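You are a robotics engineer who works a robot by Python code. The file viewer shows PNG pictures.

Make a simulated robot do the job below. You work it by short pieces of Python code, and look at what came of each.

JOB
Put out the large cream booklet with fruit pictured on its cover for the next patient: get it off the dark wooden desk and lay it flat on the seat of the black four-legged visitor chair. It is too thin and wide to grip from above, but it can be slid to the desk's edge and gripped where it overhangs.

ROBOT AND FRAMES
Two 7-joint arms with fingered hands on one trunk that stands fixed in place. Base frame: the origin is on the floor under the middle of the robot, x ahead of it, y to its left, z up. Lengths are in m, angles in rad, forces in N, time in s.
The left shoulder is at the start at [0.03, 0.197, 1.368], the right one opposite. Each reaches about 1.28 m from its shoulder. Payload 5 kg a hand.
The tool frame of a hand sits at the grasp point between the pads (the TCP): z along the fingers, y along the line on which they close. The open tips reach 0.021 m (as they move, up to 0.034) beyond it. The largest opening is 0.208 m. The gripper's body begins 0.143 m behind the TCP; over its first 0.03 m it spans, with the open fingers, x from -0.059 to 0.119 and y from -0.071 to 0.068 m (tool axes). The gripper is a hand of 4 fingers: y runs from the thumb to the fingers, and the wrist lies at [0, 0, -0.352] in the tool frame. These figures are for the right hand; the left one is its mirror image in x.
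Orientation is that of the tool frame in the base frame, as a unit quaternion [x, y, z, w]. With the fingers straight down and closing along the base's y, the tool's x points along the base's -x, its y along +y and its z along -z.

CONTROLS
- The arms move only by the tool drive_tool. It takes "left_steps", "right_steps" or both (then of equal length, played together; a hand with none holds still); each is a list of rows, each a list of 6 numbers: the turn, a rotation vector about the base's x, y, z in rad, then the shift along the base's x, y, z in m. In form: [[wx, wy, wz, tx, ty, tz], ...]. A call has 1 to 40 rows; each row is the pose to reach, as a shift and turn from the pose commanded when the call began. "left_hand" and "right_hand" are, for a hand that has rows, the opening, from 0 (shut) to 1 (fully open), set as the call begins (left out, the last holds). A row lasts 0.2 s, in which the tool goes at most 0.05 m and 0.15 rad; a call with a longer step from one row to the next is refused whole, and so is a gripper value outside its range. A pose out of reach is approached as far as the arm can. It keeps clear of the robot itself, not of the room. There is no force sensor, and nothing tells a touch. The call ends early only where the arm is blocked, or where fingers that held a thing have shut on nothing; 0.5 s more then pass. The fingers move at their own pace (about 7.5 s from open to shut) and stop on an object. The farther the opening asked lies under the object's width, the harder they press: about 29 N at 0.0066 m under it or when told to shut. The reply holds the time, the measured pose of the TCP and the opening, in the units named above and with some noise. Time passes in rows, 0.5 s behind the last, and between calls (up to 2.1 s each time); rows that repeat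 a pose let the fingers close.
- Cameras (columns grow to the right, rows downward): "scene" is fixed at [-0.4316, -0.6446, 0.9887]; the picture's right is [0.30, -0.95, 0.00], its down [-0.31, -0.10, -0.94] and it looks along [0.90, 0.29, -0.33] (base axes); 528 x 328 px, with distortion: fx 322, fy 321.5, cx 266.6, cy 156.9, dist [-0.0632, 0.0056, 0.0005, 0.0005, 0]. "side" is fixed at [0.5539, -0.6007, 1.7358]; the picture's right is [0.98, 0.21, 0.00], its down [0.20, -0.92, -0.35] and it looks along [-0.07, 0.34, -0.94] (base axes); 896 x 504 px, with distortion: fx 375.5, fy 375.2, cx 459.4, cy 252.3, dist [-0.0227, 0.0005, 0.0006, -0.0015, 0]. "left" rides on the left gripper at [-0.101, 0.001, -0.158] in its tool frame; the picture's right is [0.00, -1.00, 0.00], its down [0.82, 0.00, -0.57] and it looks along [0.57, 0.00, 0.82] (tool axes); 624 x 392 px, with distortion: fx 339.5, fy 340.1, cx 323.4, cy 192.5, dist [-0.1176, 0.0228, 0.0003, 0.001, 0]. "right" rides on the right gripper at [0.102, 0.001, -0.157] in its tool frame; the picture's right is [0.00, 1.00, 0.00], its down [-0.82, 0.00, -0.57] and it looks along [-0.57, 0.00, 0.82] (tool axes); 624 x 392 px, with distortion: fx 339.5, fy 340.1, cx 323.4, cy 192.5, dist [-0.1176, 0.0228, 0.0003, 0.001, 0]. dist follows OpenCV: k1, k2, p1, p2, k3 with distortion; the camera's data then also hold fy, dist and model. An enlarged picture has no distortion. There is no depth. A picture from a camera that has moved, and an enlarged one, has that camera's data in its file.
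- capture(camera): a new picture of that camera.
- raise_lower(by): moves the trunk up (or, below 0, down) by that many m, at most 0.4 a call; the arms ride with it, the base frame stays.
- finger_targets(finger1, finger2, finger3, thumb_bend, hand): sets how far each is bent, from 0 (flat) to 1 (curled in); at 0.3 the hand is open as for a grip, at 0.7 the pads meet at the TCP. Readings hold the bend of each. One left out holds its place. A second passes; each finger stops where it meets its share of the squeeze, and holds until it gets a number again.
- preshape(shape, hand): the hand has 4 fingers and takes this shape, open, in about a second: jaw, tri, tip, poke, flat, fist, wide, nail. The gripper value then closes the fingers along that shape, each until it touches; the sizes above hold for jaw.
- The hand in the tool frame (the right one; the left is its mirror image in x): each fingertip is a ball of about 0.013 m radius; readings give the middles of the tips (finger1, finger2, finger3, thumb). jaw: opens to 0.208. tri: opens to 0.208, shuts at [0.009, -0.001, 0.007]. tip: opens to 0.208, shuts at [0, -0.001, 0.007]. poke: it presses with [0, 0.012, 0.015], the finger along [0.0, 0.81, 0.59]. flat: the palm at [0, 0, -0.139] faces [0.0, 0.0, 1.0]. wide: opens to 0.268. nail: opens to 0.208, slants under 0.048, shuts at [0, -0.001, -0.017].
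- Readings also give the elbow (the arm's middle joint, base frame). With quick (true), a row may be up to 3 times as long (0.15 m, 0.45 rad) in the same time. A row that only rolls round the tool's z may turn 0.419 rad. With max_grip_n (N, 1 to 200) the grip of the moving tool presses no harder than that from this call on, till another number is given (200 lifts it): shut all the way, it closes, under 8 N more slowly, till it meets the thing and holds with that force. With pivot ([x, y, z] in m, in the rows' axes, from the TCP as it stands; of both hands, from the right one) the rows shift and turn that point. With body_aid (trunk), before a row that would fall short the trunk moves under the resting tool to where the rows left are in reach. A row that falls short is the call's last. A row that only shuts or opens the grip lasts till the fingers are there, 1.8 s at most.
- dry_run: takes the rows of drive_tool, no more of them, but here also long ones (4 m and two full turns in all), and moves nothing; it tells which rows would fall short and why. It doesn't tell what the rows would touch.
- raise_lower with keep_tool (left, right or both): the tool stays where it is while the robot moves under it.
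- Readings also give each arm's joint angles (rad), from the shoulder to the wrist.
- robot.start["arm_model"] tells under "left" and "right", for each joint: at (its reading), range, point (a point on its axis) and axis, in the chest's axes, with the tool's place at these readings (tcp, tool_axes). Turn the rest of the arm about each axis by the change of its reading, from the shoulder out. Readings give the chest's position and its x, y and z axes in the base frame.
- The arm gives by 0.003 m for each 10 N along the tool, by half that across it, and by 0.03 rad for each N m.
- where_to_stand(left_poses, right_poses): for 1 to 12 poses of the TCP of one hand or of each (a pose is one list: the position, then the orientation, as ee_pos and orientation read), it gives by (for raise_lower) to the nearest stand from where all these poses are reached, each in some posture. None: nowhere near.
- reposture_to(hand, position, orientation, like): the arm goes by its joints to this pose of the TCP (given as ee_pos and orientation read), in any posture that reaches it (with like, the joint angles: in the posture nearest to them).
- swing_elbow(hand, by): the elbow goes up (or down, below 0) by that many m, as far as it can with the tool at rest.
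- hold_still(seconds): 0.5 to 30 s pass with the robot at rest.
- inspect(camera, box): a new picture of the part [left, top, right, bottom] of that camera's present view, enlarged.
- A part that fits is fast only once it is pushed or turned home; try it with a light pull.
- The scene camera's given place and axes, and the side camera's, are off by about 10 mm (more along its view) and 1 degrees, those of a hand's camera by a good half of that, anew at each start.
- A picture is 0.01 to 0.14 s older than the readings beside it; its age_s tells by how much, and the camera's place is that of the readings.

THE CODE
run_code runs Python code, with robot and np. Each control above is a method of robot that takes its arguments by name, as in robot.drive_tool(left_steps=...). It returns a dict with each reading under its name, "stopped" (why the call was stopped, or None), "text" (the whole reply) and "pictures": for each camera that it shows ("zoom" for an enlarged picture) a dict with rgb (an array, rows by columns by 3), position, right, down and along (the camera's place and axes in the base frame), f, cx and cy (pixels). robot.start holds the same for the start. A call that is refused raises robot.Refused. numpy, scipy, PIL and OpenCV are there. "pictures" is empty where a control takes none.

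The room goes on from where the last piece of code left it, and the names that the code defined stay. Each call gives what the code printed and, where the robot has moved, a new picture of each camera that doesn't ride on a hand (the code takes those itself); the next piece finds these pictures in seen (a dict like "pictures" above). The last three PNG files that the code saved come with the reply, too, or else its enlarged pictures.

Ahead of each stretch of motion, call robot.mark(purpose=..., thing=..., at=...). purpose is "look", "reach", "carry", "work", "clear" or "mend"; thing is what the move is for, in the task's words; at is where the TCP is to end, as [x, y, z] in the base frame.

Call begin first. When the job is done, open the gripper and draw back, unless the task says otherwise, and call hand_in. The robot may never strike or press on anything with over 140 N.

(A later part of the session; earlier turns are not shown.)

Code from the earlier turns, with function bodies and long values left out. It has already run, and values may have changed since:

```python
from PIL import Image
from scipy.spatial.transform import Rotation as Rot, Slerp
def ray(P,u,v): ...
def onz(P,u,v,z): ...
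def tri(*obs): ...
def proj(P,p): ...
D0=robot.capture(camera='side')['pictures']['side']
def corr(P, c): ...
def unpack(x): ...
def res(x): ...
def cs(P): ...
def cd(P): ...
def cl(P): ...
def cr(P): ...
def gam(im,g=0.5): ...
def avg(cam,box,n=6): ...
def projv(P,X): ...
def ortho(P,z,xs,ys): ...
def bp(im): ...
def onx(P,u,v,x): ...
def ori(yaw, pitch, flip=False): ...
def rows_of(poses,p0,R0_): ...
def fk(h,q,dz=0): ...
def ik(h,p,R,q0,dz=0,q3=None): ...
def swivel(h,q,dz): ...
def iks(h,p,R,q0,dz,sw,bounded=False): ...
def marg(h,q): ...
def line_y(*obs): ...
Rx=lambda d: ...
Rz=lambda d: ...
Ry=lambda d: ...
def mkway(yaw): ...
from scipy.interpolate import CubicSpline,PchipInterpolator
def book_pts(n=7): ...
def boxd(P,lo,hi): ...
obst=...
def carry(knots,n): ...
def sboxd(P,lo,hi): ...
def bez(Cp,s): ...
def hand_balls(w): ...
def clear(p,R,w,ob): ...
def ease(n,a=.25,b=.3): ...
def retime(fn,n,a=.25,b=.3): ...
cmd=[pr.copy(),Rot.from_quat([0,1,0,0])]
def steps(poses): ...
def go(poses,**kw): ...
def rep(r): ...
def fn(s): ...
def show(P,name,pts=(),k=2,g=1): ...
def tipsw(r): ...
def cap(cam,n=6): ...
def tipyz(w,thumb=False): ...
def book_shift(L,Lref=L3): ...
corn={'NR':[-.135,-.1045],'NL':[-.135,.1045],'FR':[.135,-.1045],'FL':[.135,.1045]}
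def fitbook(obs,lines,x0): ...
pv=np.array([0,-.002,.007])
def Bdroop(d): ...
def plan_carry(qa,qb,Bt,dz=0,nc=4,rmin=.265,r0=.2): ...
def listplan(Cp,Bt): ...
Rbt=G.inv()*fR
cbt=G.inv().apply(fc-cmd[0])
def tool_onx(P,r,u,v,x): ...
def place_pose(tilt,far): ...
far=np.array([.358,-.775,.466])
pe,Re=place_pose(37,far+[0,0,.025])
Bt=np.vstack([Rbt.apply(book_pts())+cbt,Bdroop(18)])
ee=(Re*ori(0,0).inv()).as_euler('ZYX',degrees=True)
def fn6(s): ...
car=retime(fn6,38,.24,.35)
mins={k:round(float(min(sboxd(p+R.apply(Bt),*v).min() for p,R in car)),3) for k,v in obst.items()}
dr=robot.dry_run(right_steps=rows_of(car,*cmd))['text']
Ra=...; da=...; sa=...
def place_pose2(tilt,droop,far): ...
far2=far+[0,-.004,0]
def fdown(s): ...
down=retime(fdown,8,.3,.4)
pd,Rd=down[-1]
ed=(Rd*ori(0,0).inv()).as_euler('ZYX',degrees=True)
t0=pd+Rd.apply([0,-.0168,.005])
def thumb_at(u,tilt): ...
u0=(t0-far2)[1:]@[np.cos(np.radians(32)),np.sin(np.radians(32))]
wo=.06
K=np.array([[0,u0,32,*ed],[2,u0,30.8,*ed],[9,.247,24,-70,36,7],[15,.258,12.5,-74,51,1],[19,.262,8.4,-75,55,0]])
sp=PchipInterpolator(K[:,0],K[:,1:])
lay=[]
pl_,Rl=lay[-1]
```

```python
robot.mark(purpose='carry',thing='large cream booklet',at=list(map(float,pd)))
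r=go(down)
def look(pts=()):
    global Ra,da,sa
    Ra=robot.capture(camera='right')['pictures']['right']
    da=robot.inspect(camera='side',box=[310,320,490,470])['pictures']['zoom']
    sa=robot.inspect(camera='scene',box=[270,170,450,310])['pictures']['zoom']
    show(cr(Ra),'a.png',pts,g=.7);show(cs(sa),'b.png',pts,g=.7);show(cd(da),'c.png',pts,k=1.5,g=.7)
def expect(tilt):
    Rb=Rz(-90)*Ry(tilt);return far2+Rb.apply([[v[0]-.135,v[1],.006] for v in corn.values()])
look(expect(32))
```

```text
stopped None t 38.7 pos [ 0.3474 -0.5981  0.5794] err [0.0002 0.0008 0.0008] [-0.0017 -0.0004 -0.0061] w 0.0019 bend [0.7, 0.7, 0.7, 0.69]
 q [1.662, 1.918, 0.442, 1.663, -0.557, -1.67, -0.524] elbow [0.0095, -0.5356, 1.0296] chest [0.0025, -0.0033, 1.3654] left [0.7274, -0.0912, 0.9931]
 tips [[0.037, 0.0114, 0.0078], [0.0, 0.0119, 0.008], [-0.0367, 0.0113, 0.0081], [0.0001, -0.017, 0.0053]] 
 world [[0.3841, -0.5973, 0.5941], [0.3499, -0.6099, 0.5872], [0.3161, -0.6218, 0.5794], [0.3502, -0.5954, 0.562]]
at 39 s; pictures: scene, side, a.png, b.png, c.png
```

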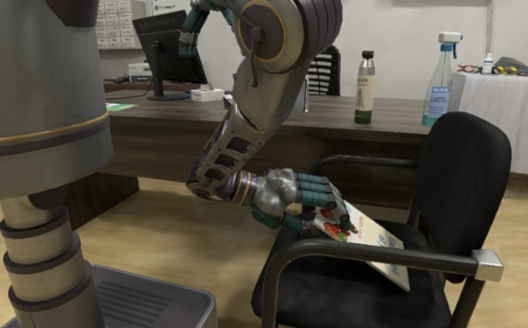

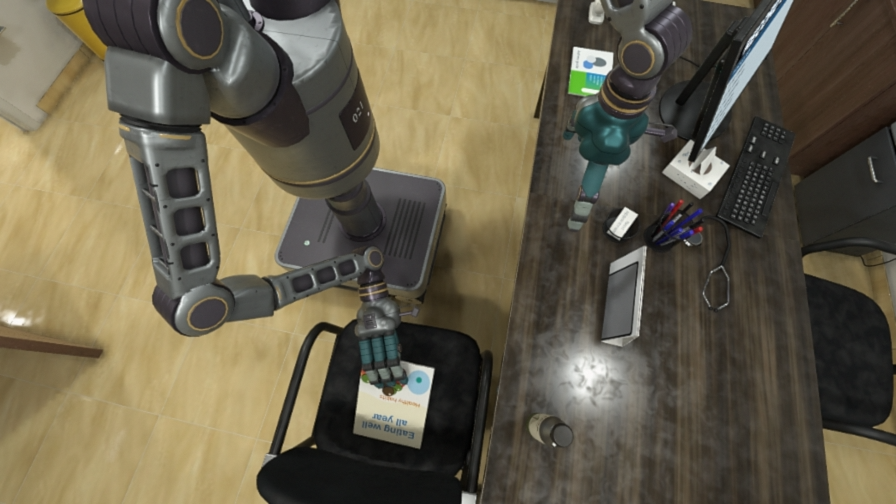

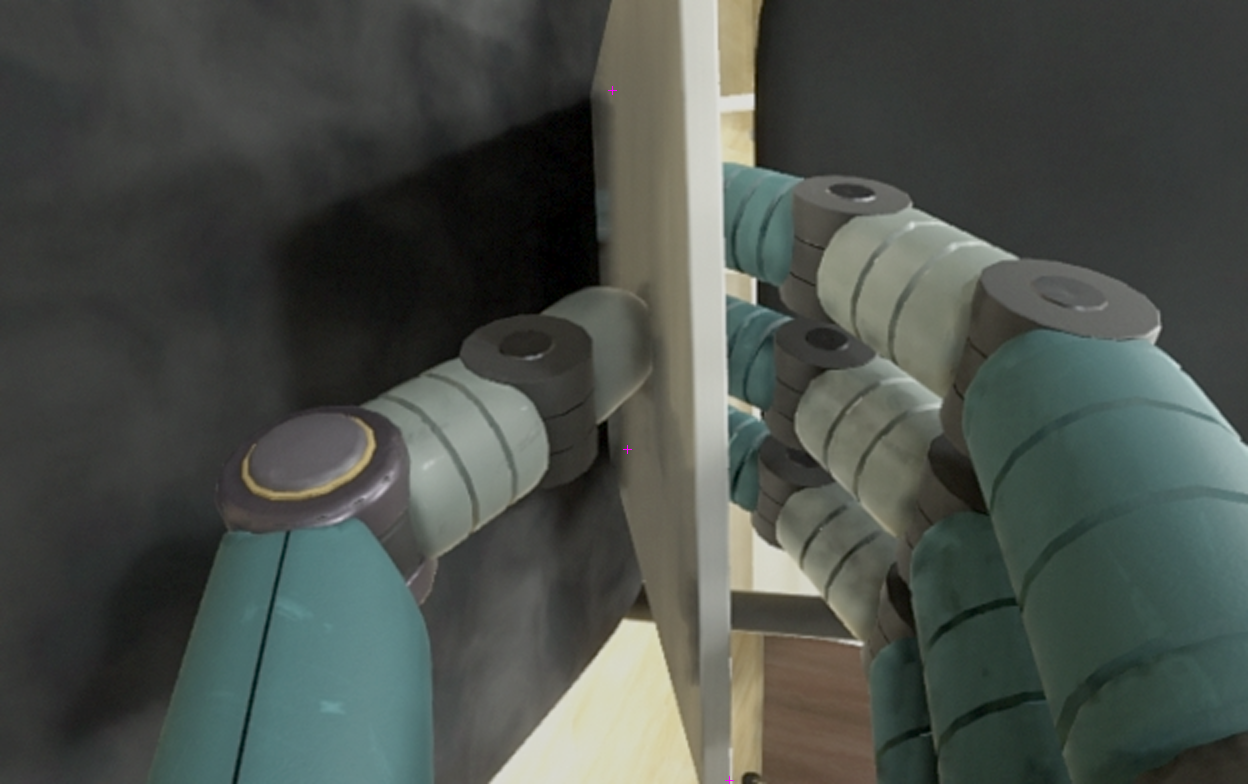

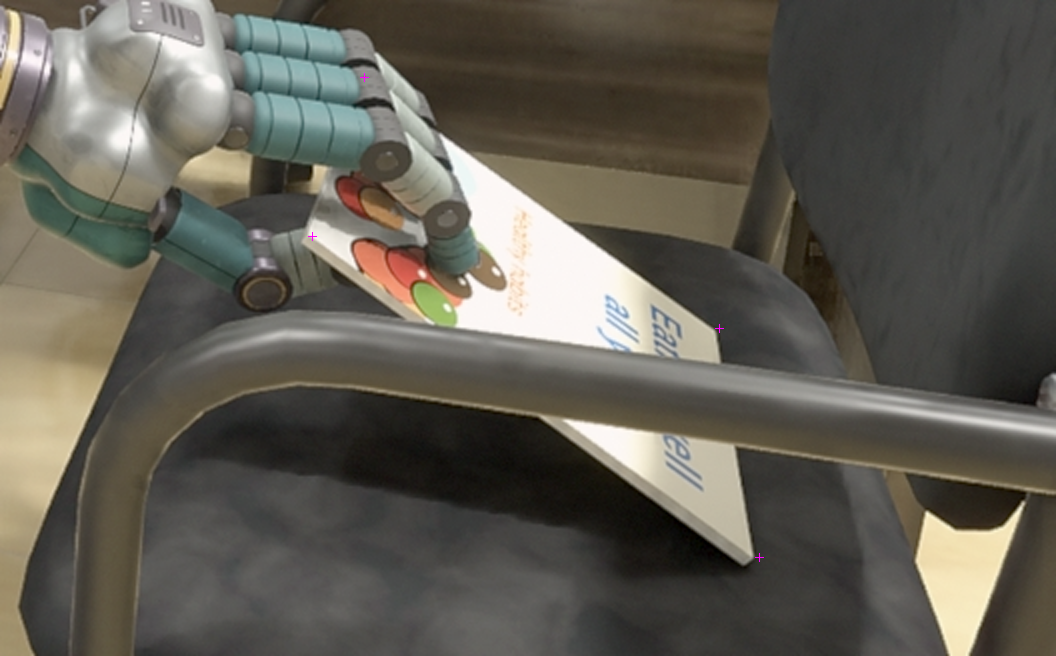

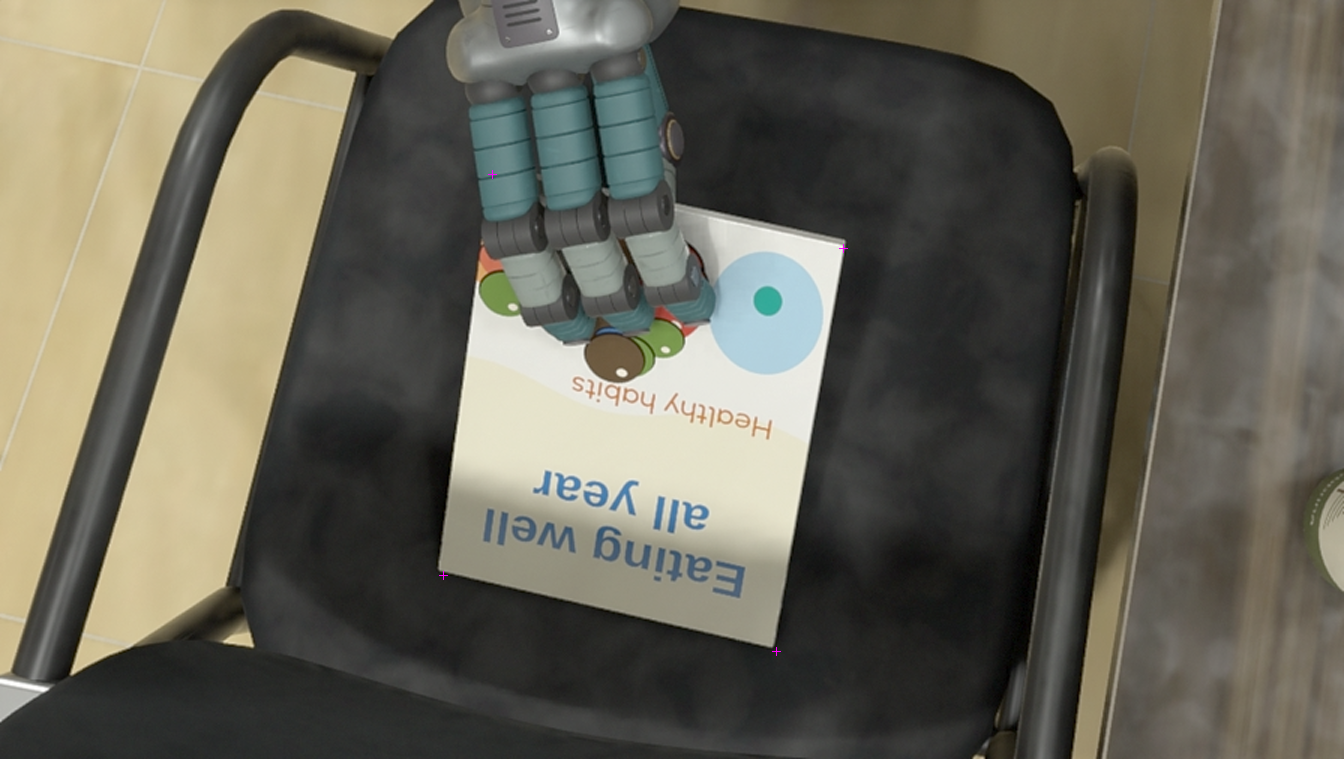

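```python
robot.mark(purpose='carry',thing='large cream booklet',at=list(map(float,lay[-1][0])))
r=go(lay,right_hand=wo/.208)
look(expect(8.4))
```

```text
stopped None t 43.0 pos [ 0.3584 -0.55    0.5227] err [0.     0.     0.0016] [ 0.0003  0.0015 -0.0037] w 0.0622 bend [0.58, 0.59, 0.58, 0.58]
 q [1.644, 1.812, 0.667, 1.806, 0.07, -1.372, -0.881] elbow [0.0216, -0.5744, 1.0726] chest [0.0049, -0.0033, 1.3671] left [0.7275, -0.0912, 0.9931]
 tips [[0.0372, 0.043, 0.0088], [-0.0002, 0.0416, 0.0076], [-0.037, 0.0438, 0.0078], [0.0004, -0.0474, 0.0061]] 
 world [[0.4047, -0.5794, 0.5401], [0.368, -0.5872, 0.5403], [0.333, -0.5985, 0.5415], [0.3497, -0.5157, 0.4905]]
at 43 s; pictures: scene, side, a.png, b.png, c.png
```

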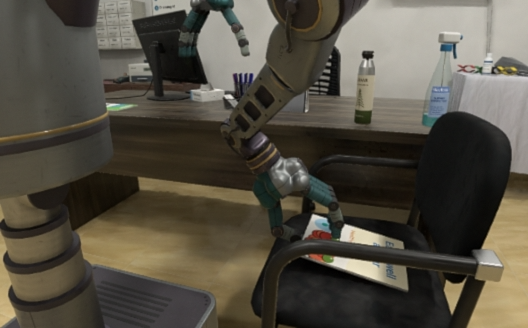

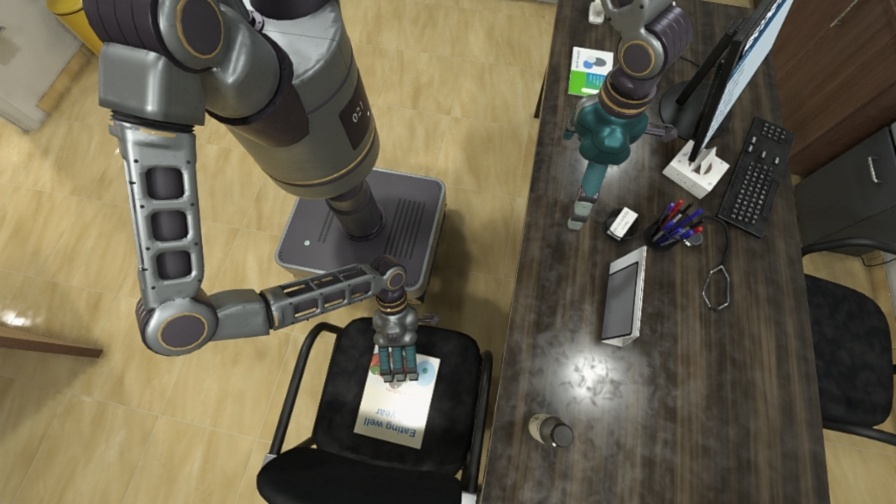

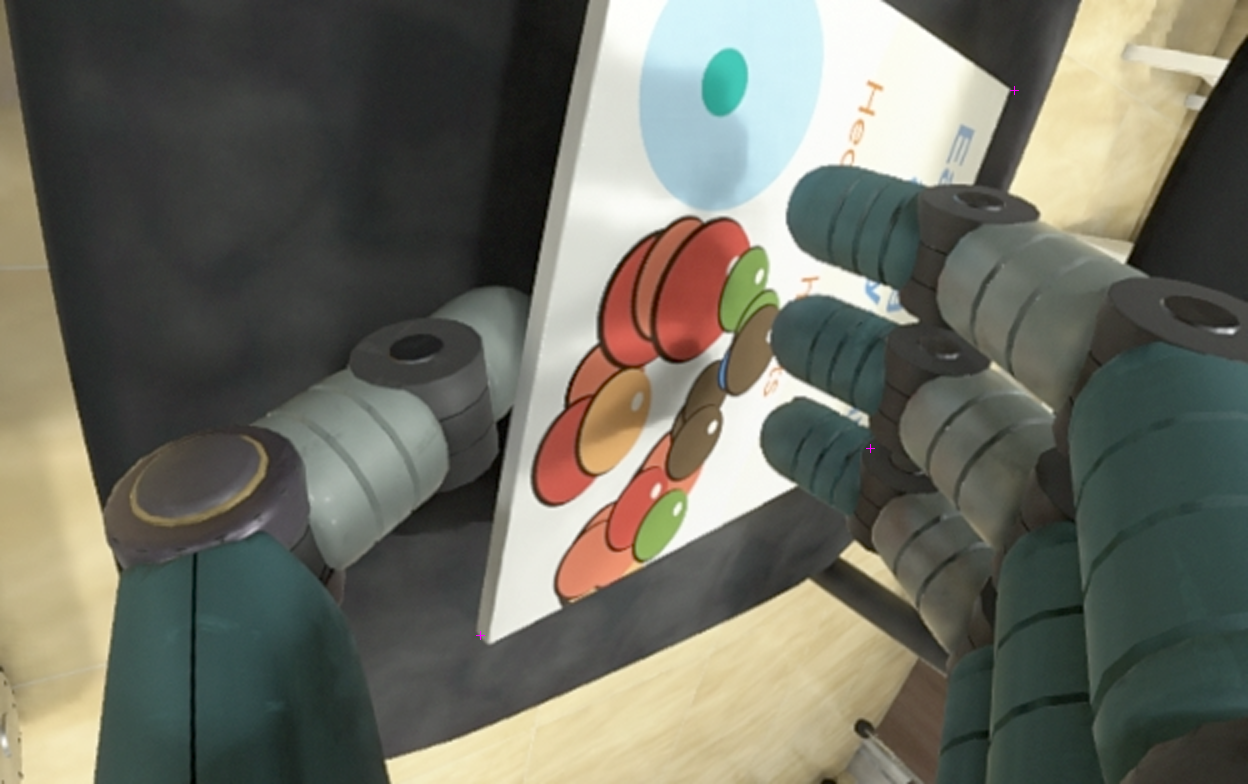

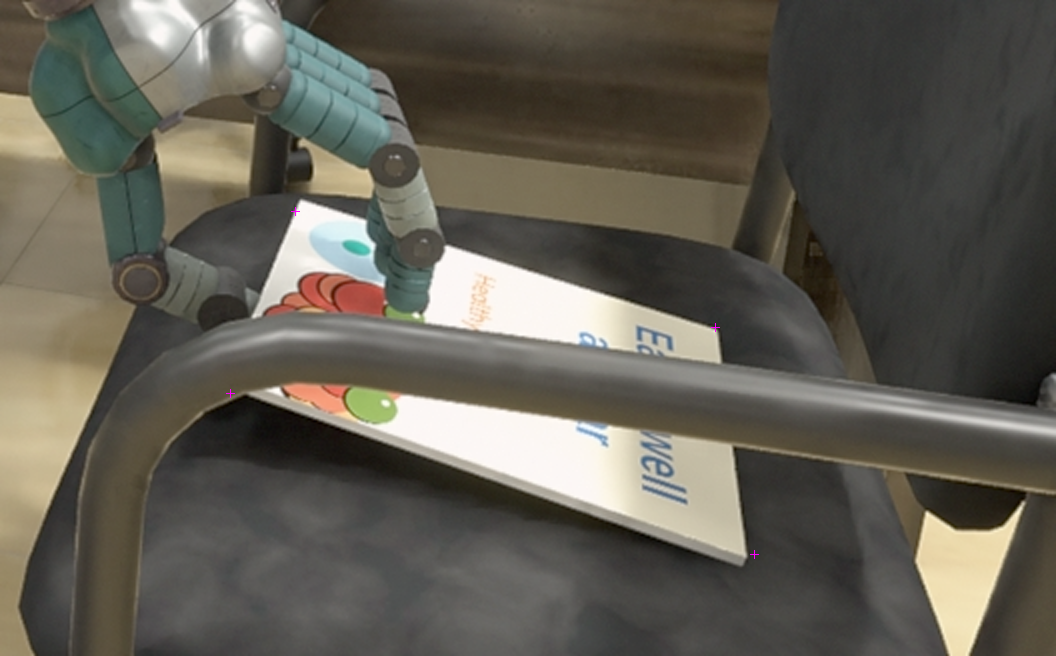

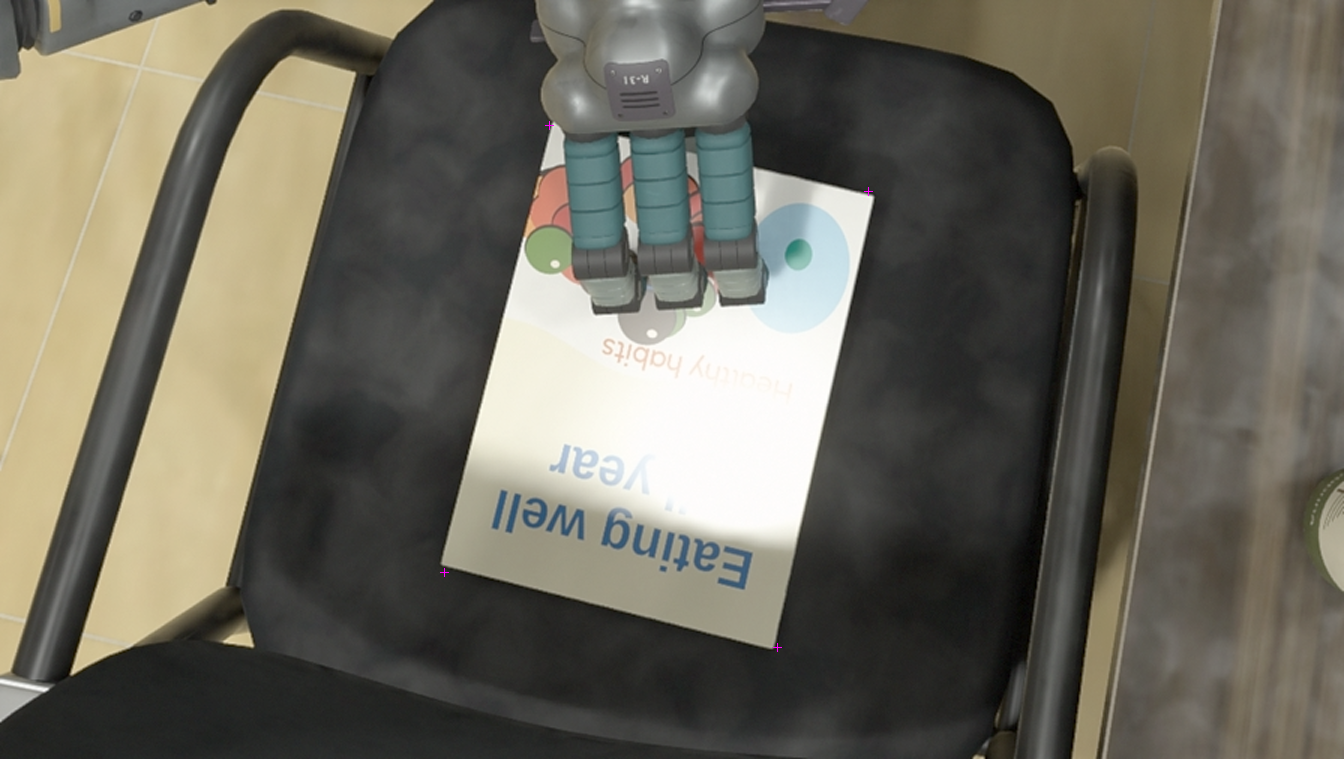

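```python
c0=cmd[0].copy()
Cb=np.array([[*c0,-75,55,0],[*(c0+[0,.004,-.008]),-75,55,0],[*(c0+[0,.02,-.006]),-75,55,0],[*(c0+[0,.048,-.004]),-75,55,0]])
out=retime(fn6,11,.5,.15)
print([round(float(p[2]-c0[2]),4) for p,R in out])
robot.mark(purpose='clear',thing='large cream booklet',at=list(map(float,out[-1][0])))
r=go(out)
look(expect(0))
```

```text
[-0.0005, -0.002, -0.0037, -0.005, -0.0057, -0.0058, -0.0055, -0.0051, -0.0046, -0.0041, -0.004]
stopped None t 45.6 pos [ 0.357  -0.5007  0.519 ] err [-0.0014  0.0013  0.0019] [ 0.0005  0.0003 -0.0012] w 0.0614 bend [0.58, 0.59, 0.58, 0.58]
 q [1.607, 1.854, 0.63, 1.831, 0.052, -1.447, -0.831] elbow [0.0397, -0.5632, 1.0562] chest [0.0059, -0.0028, 1.3653] left [0.7275, -0.0912, 0.9929]
 tips [[0.0372, 0.043, 0.0088], [-0.0002, 0.0416, 0.0076], [-0.037, 0.0438, 0.0078], [0.0001, -0.0457, 0.0064]] 
 world [[0.4033, -0.53, 0.5364], [0.3667, -0.5379, 0.5366], [0.3317, -0.5492, 0.5377], [0.3484, -0.468, 0.4876]]
at 46 s; pictures: scene, side, a.png, b.png, c.png
```

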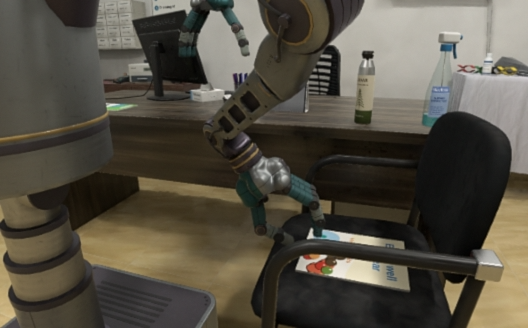

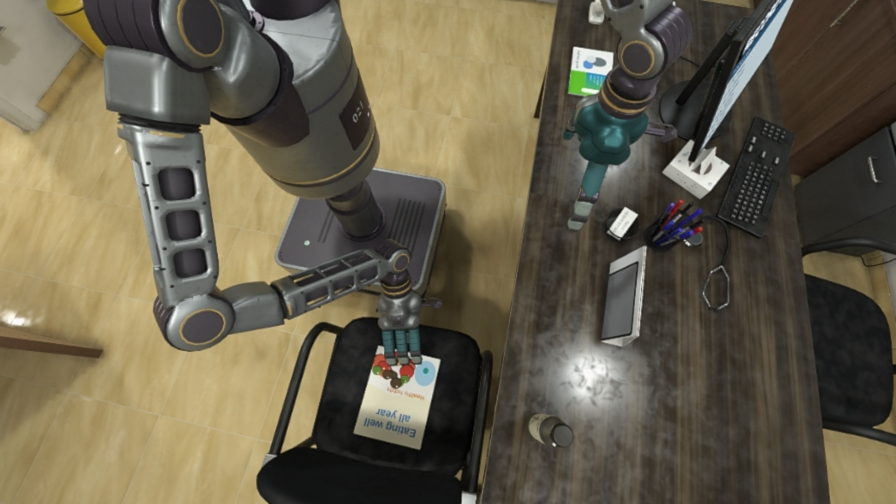

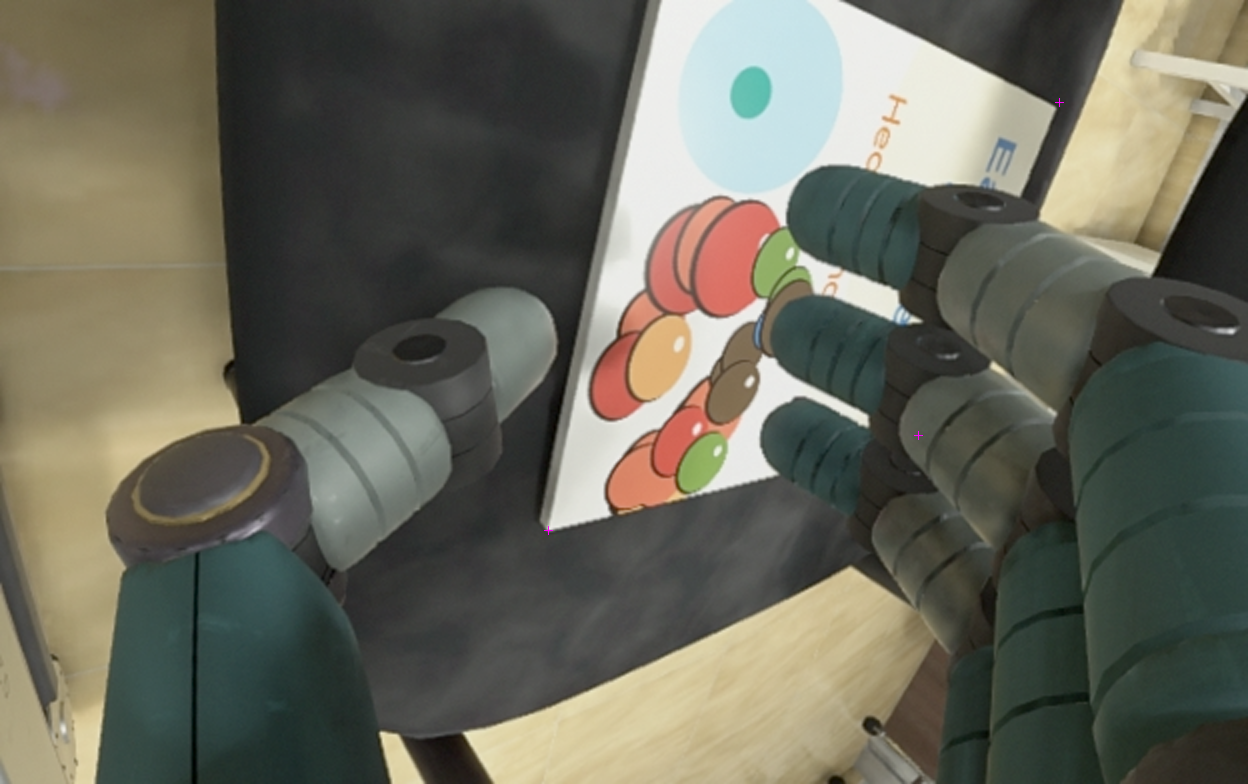

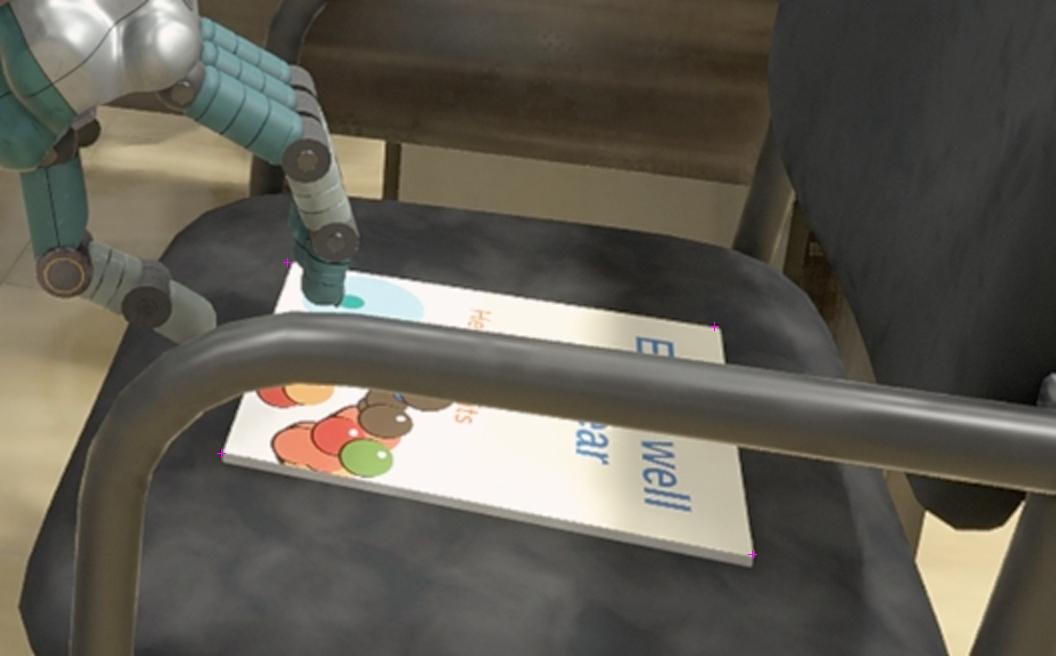

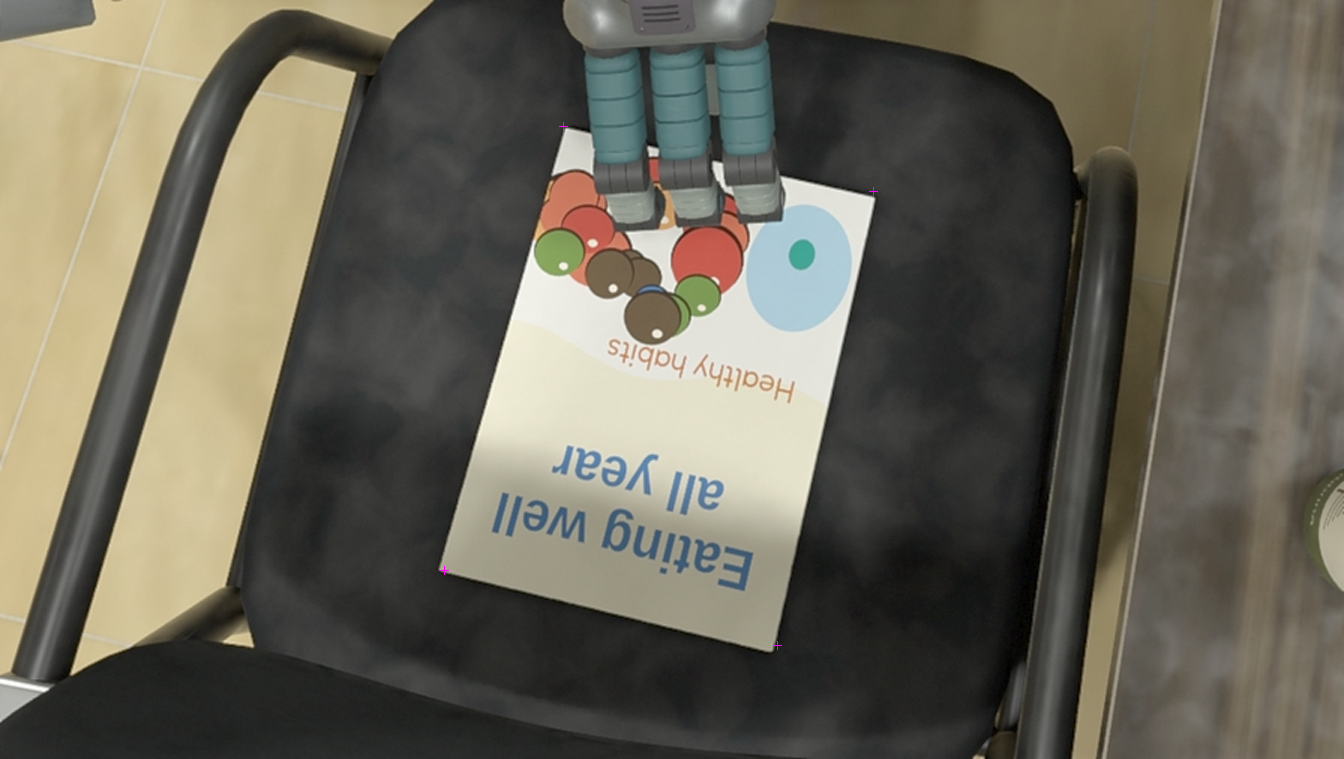

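```python
c0=cmd[0].copy()
Cb=np.array([[*c0,-75,55,0],[*(c0+[0,.025,.08]),-75,55,0],[*(c0+[0,.04,.24]),-75,58,0]])
up=retime(fn6,13,.2,.45);print(steps(up),[clear(p,R,.062+.0277*.2*(i+2),obst)[0] for i,(p,R) in enumerate(up[:4])],clear(*up[-1],.208,obst))
dr=robot.dry_run(right_steps=rows_of(up,*cmd))['text'];print(dr)
if dr.startswith('every row'):
    robot.mark(purpose='clear',thing='large cream booklet',at=list(map(float,up[-1][0])))
    r=go(up,right_hand=1)
```

```text
(np.float64(0.027712654189479415), 0.007295565205793932) [('seat', 0.007), ('seat', 0.021), ('seat', 0.045), ('seat', 0.071)] [('armF', 0.202), ('seat', 0.212), ('desk', 0.215)]
every row is in reach
right fingertips at the last pose, as now bent (base frame): [[0.404, -0.491, 0.775], [0.368, -0.5, 0.775], [0.333, -0.51, 0.775], [0.349, -0.427, 0.73]]
stopped None t 48.5 pos [ 0.3589 -0.4623  0.7602] err [ 0.0005 -0.0003  0.0031] [0.0002 0.0022 0.0005] w 0.2076 bend [0.3, 0.3, 0.3, 0.3]
 q [1.634, 1.655, 0.866, 2.384, 0.316, -1.819, -0.902] elbow [0.0341, -0.6209, 1.1388] chest [0.0056, -0.0032, 1.3664] left [0.7274, -0.0911, 0.9929]
 tips [[0.0371, 0.1171, 0.0089], [-0.0002, 0.1172, 0.0082], [-0.037, 0.1168, 0.0088], [0.0002, -0.12, 0.006]] 
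 world [[0.4218, -0.5532, 0.8145], [0.3857, -0.5626, 0.8153], [0.3502, -0.5721, 0.8146], [0.3334, -0.367, 0.6916]]
at 49 s; pictures: scene, side
```

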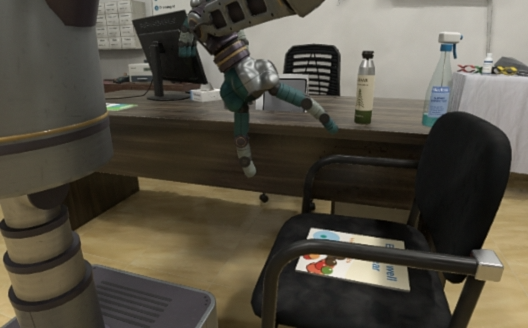

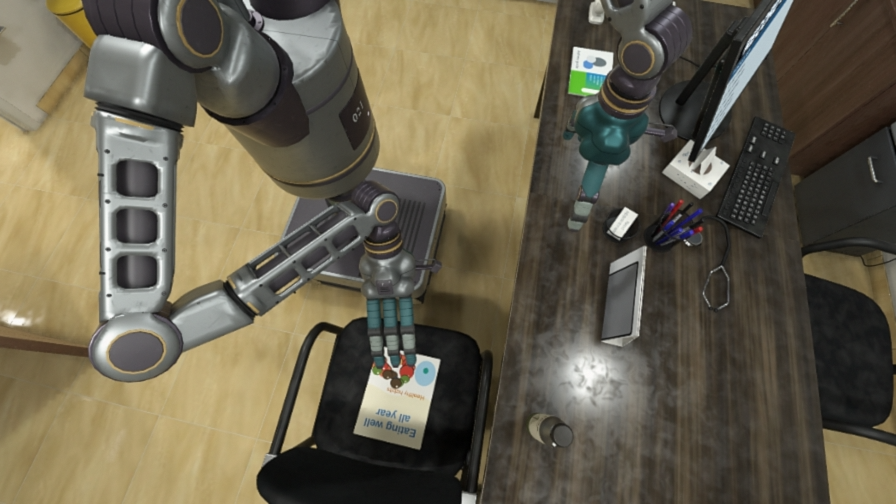

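```python
look(expect(0))
D9=robot.capture(camera='side')['pictures']['side']
Image.fromarray(np.hstack([D0['rgb'][:,240:],D9['rgb'][:,240:]])).save('a.png')
```

```text
at 49 s; pictures: b.png, c.png, a.png
```

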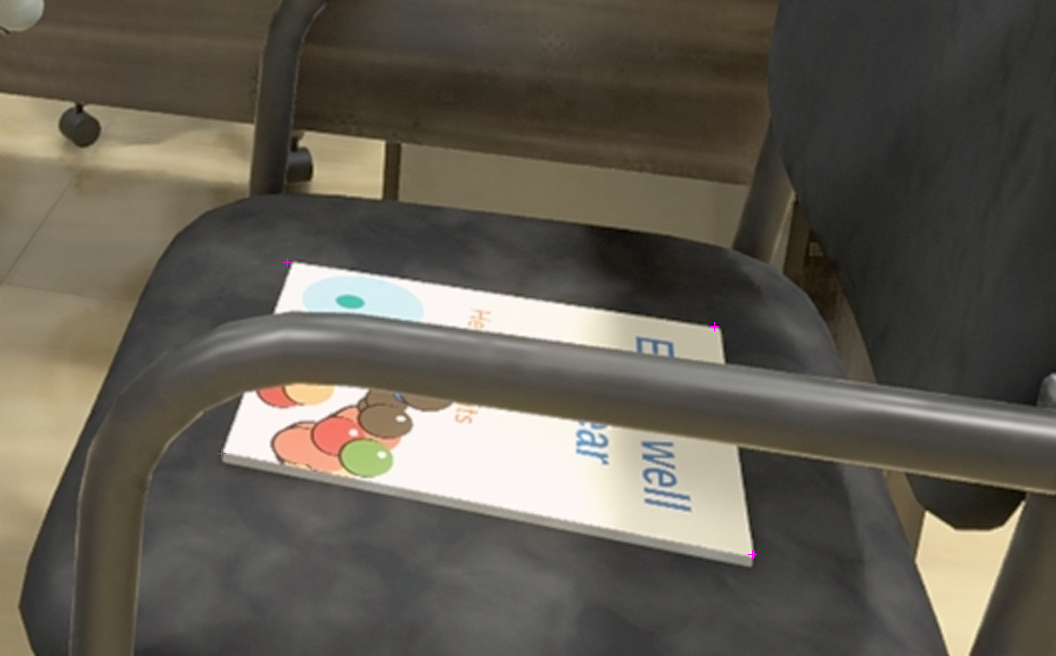

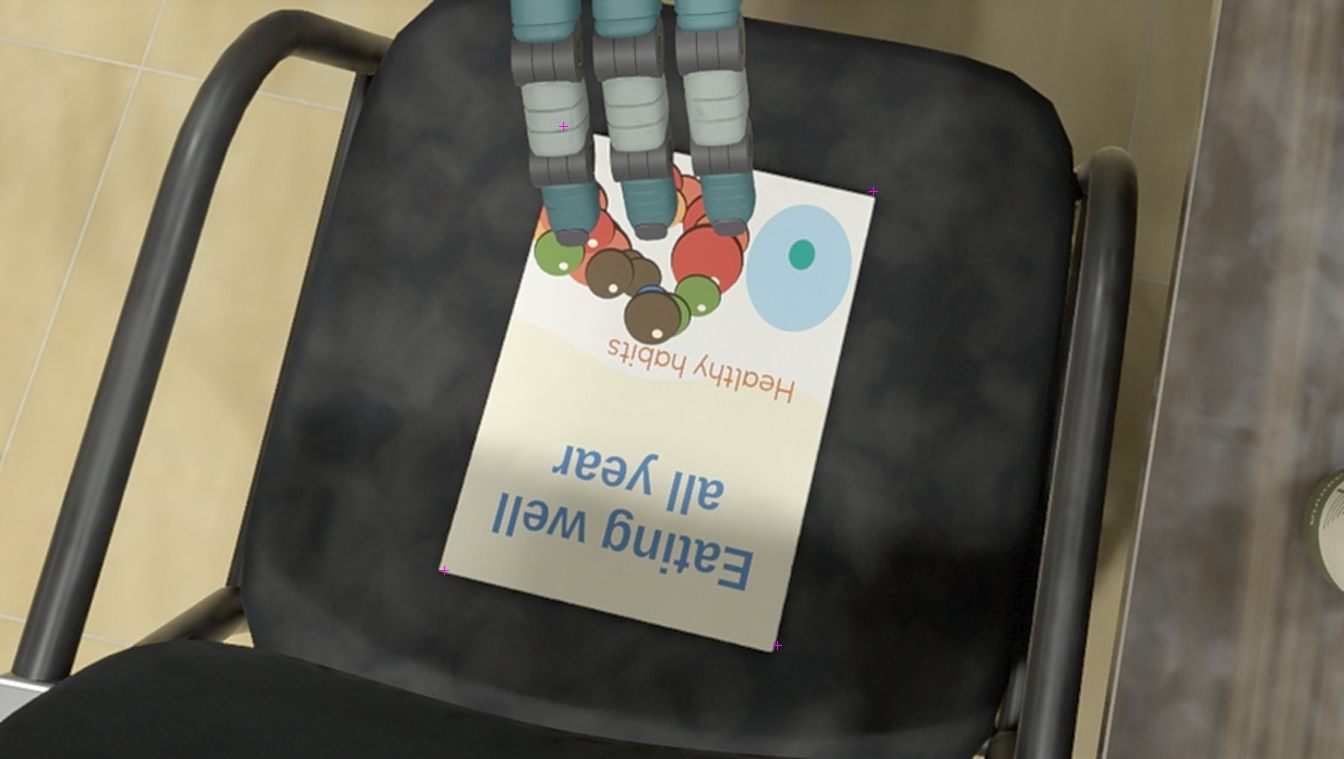

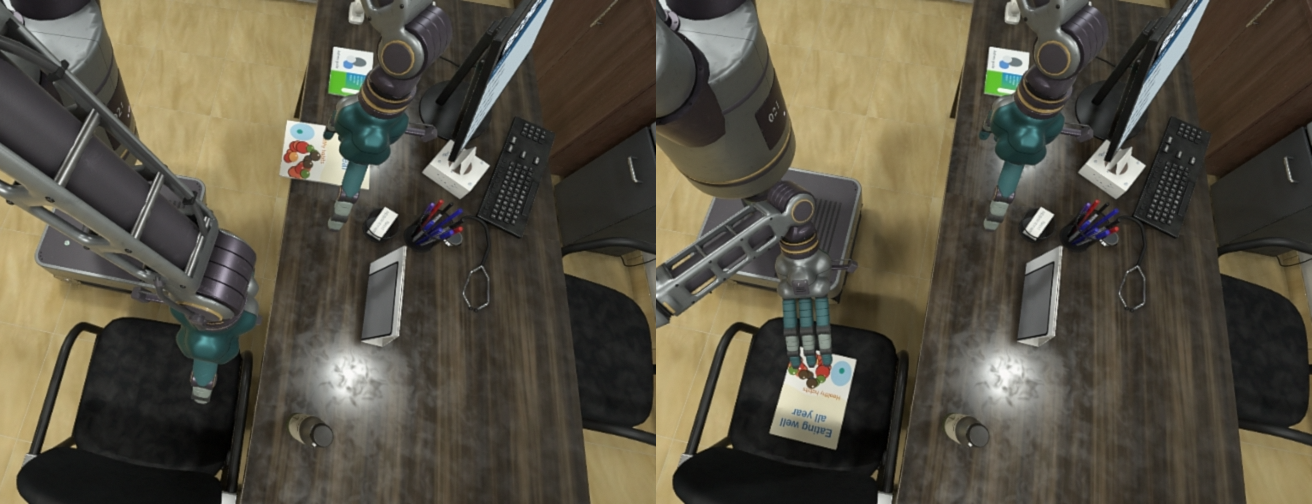

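Request:
hand_in()

```text
Handed in.
```

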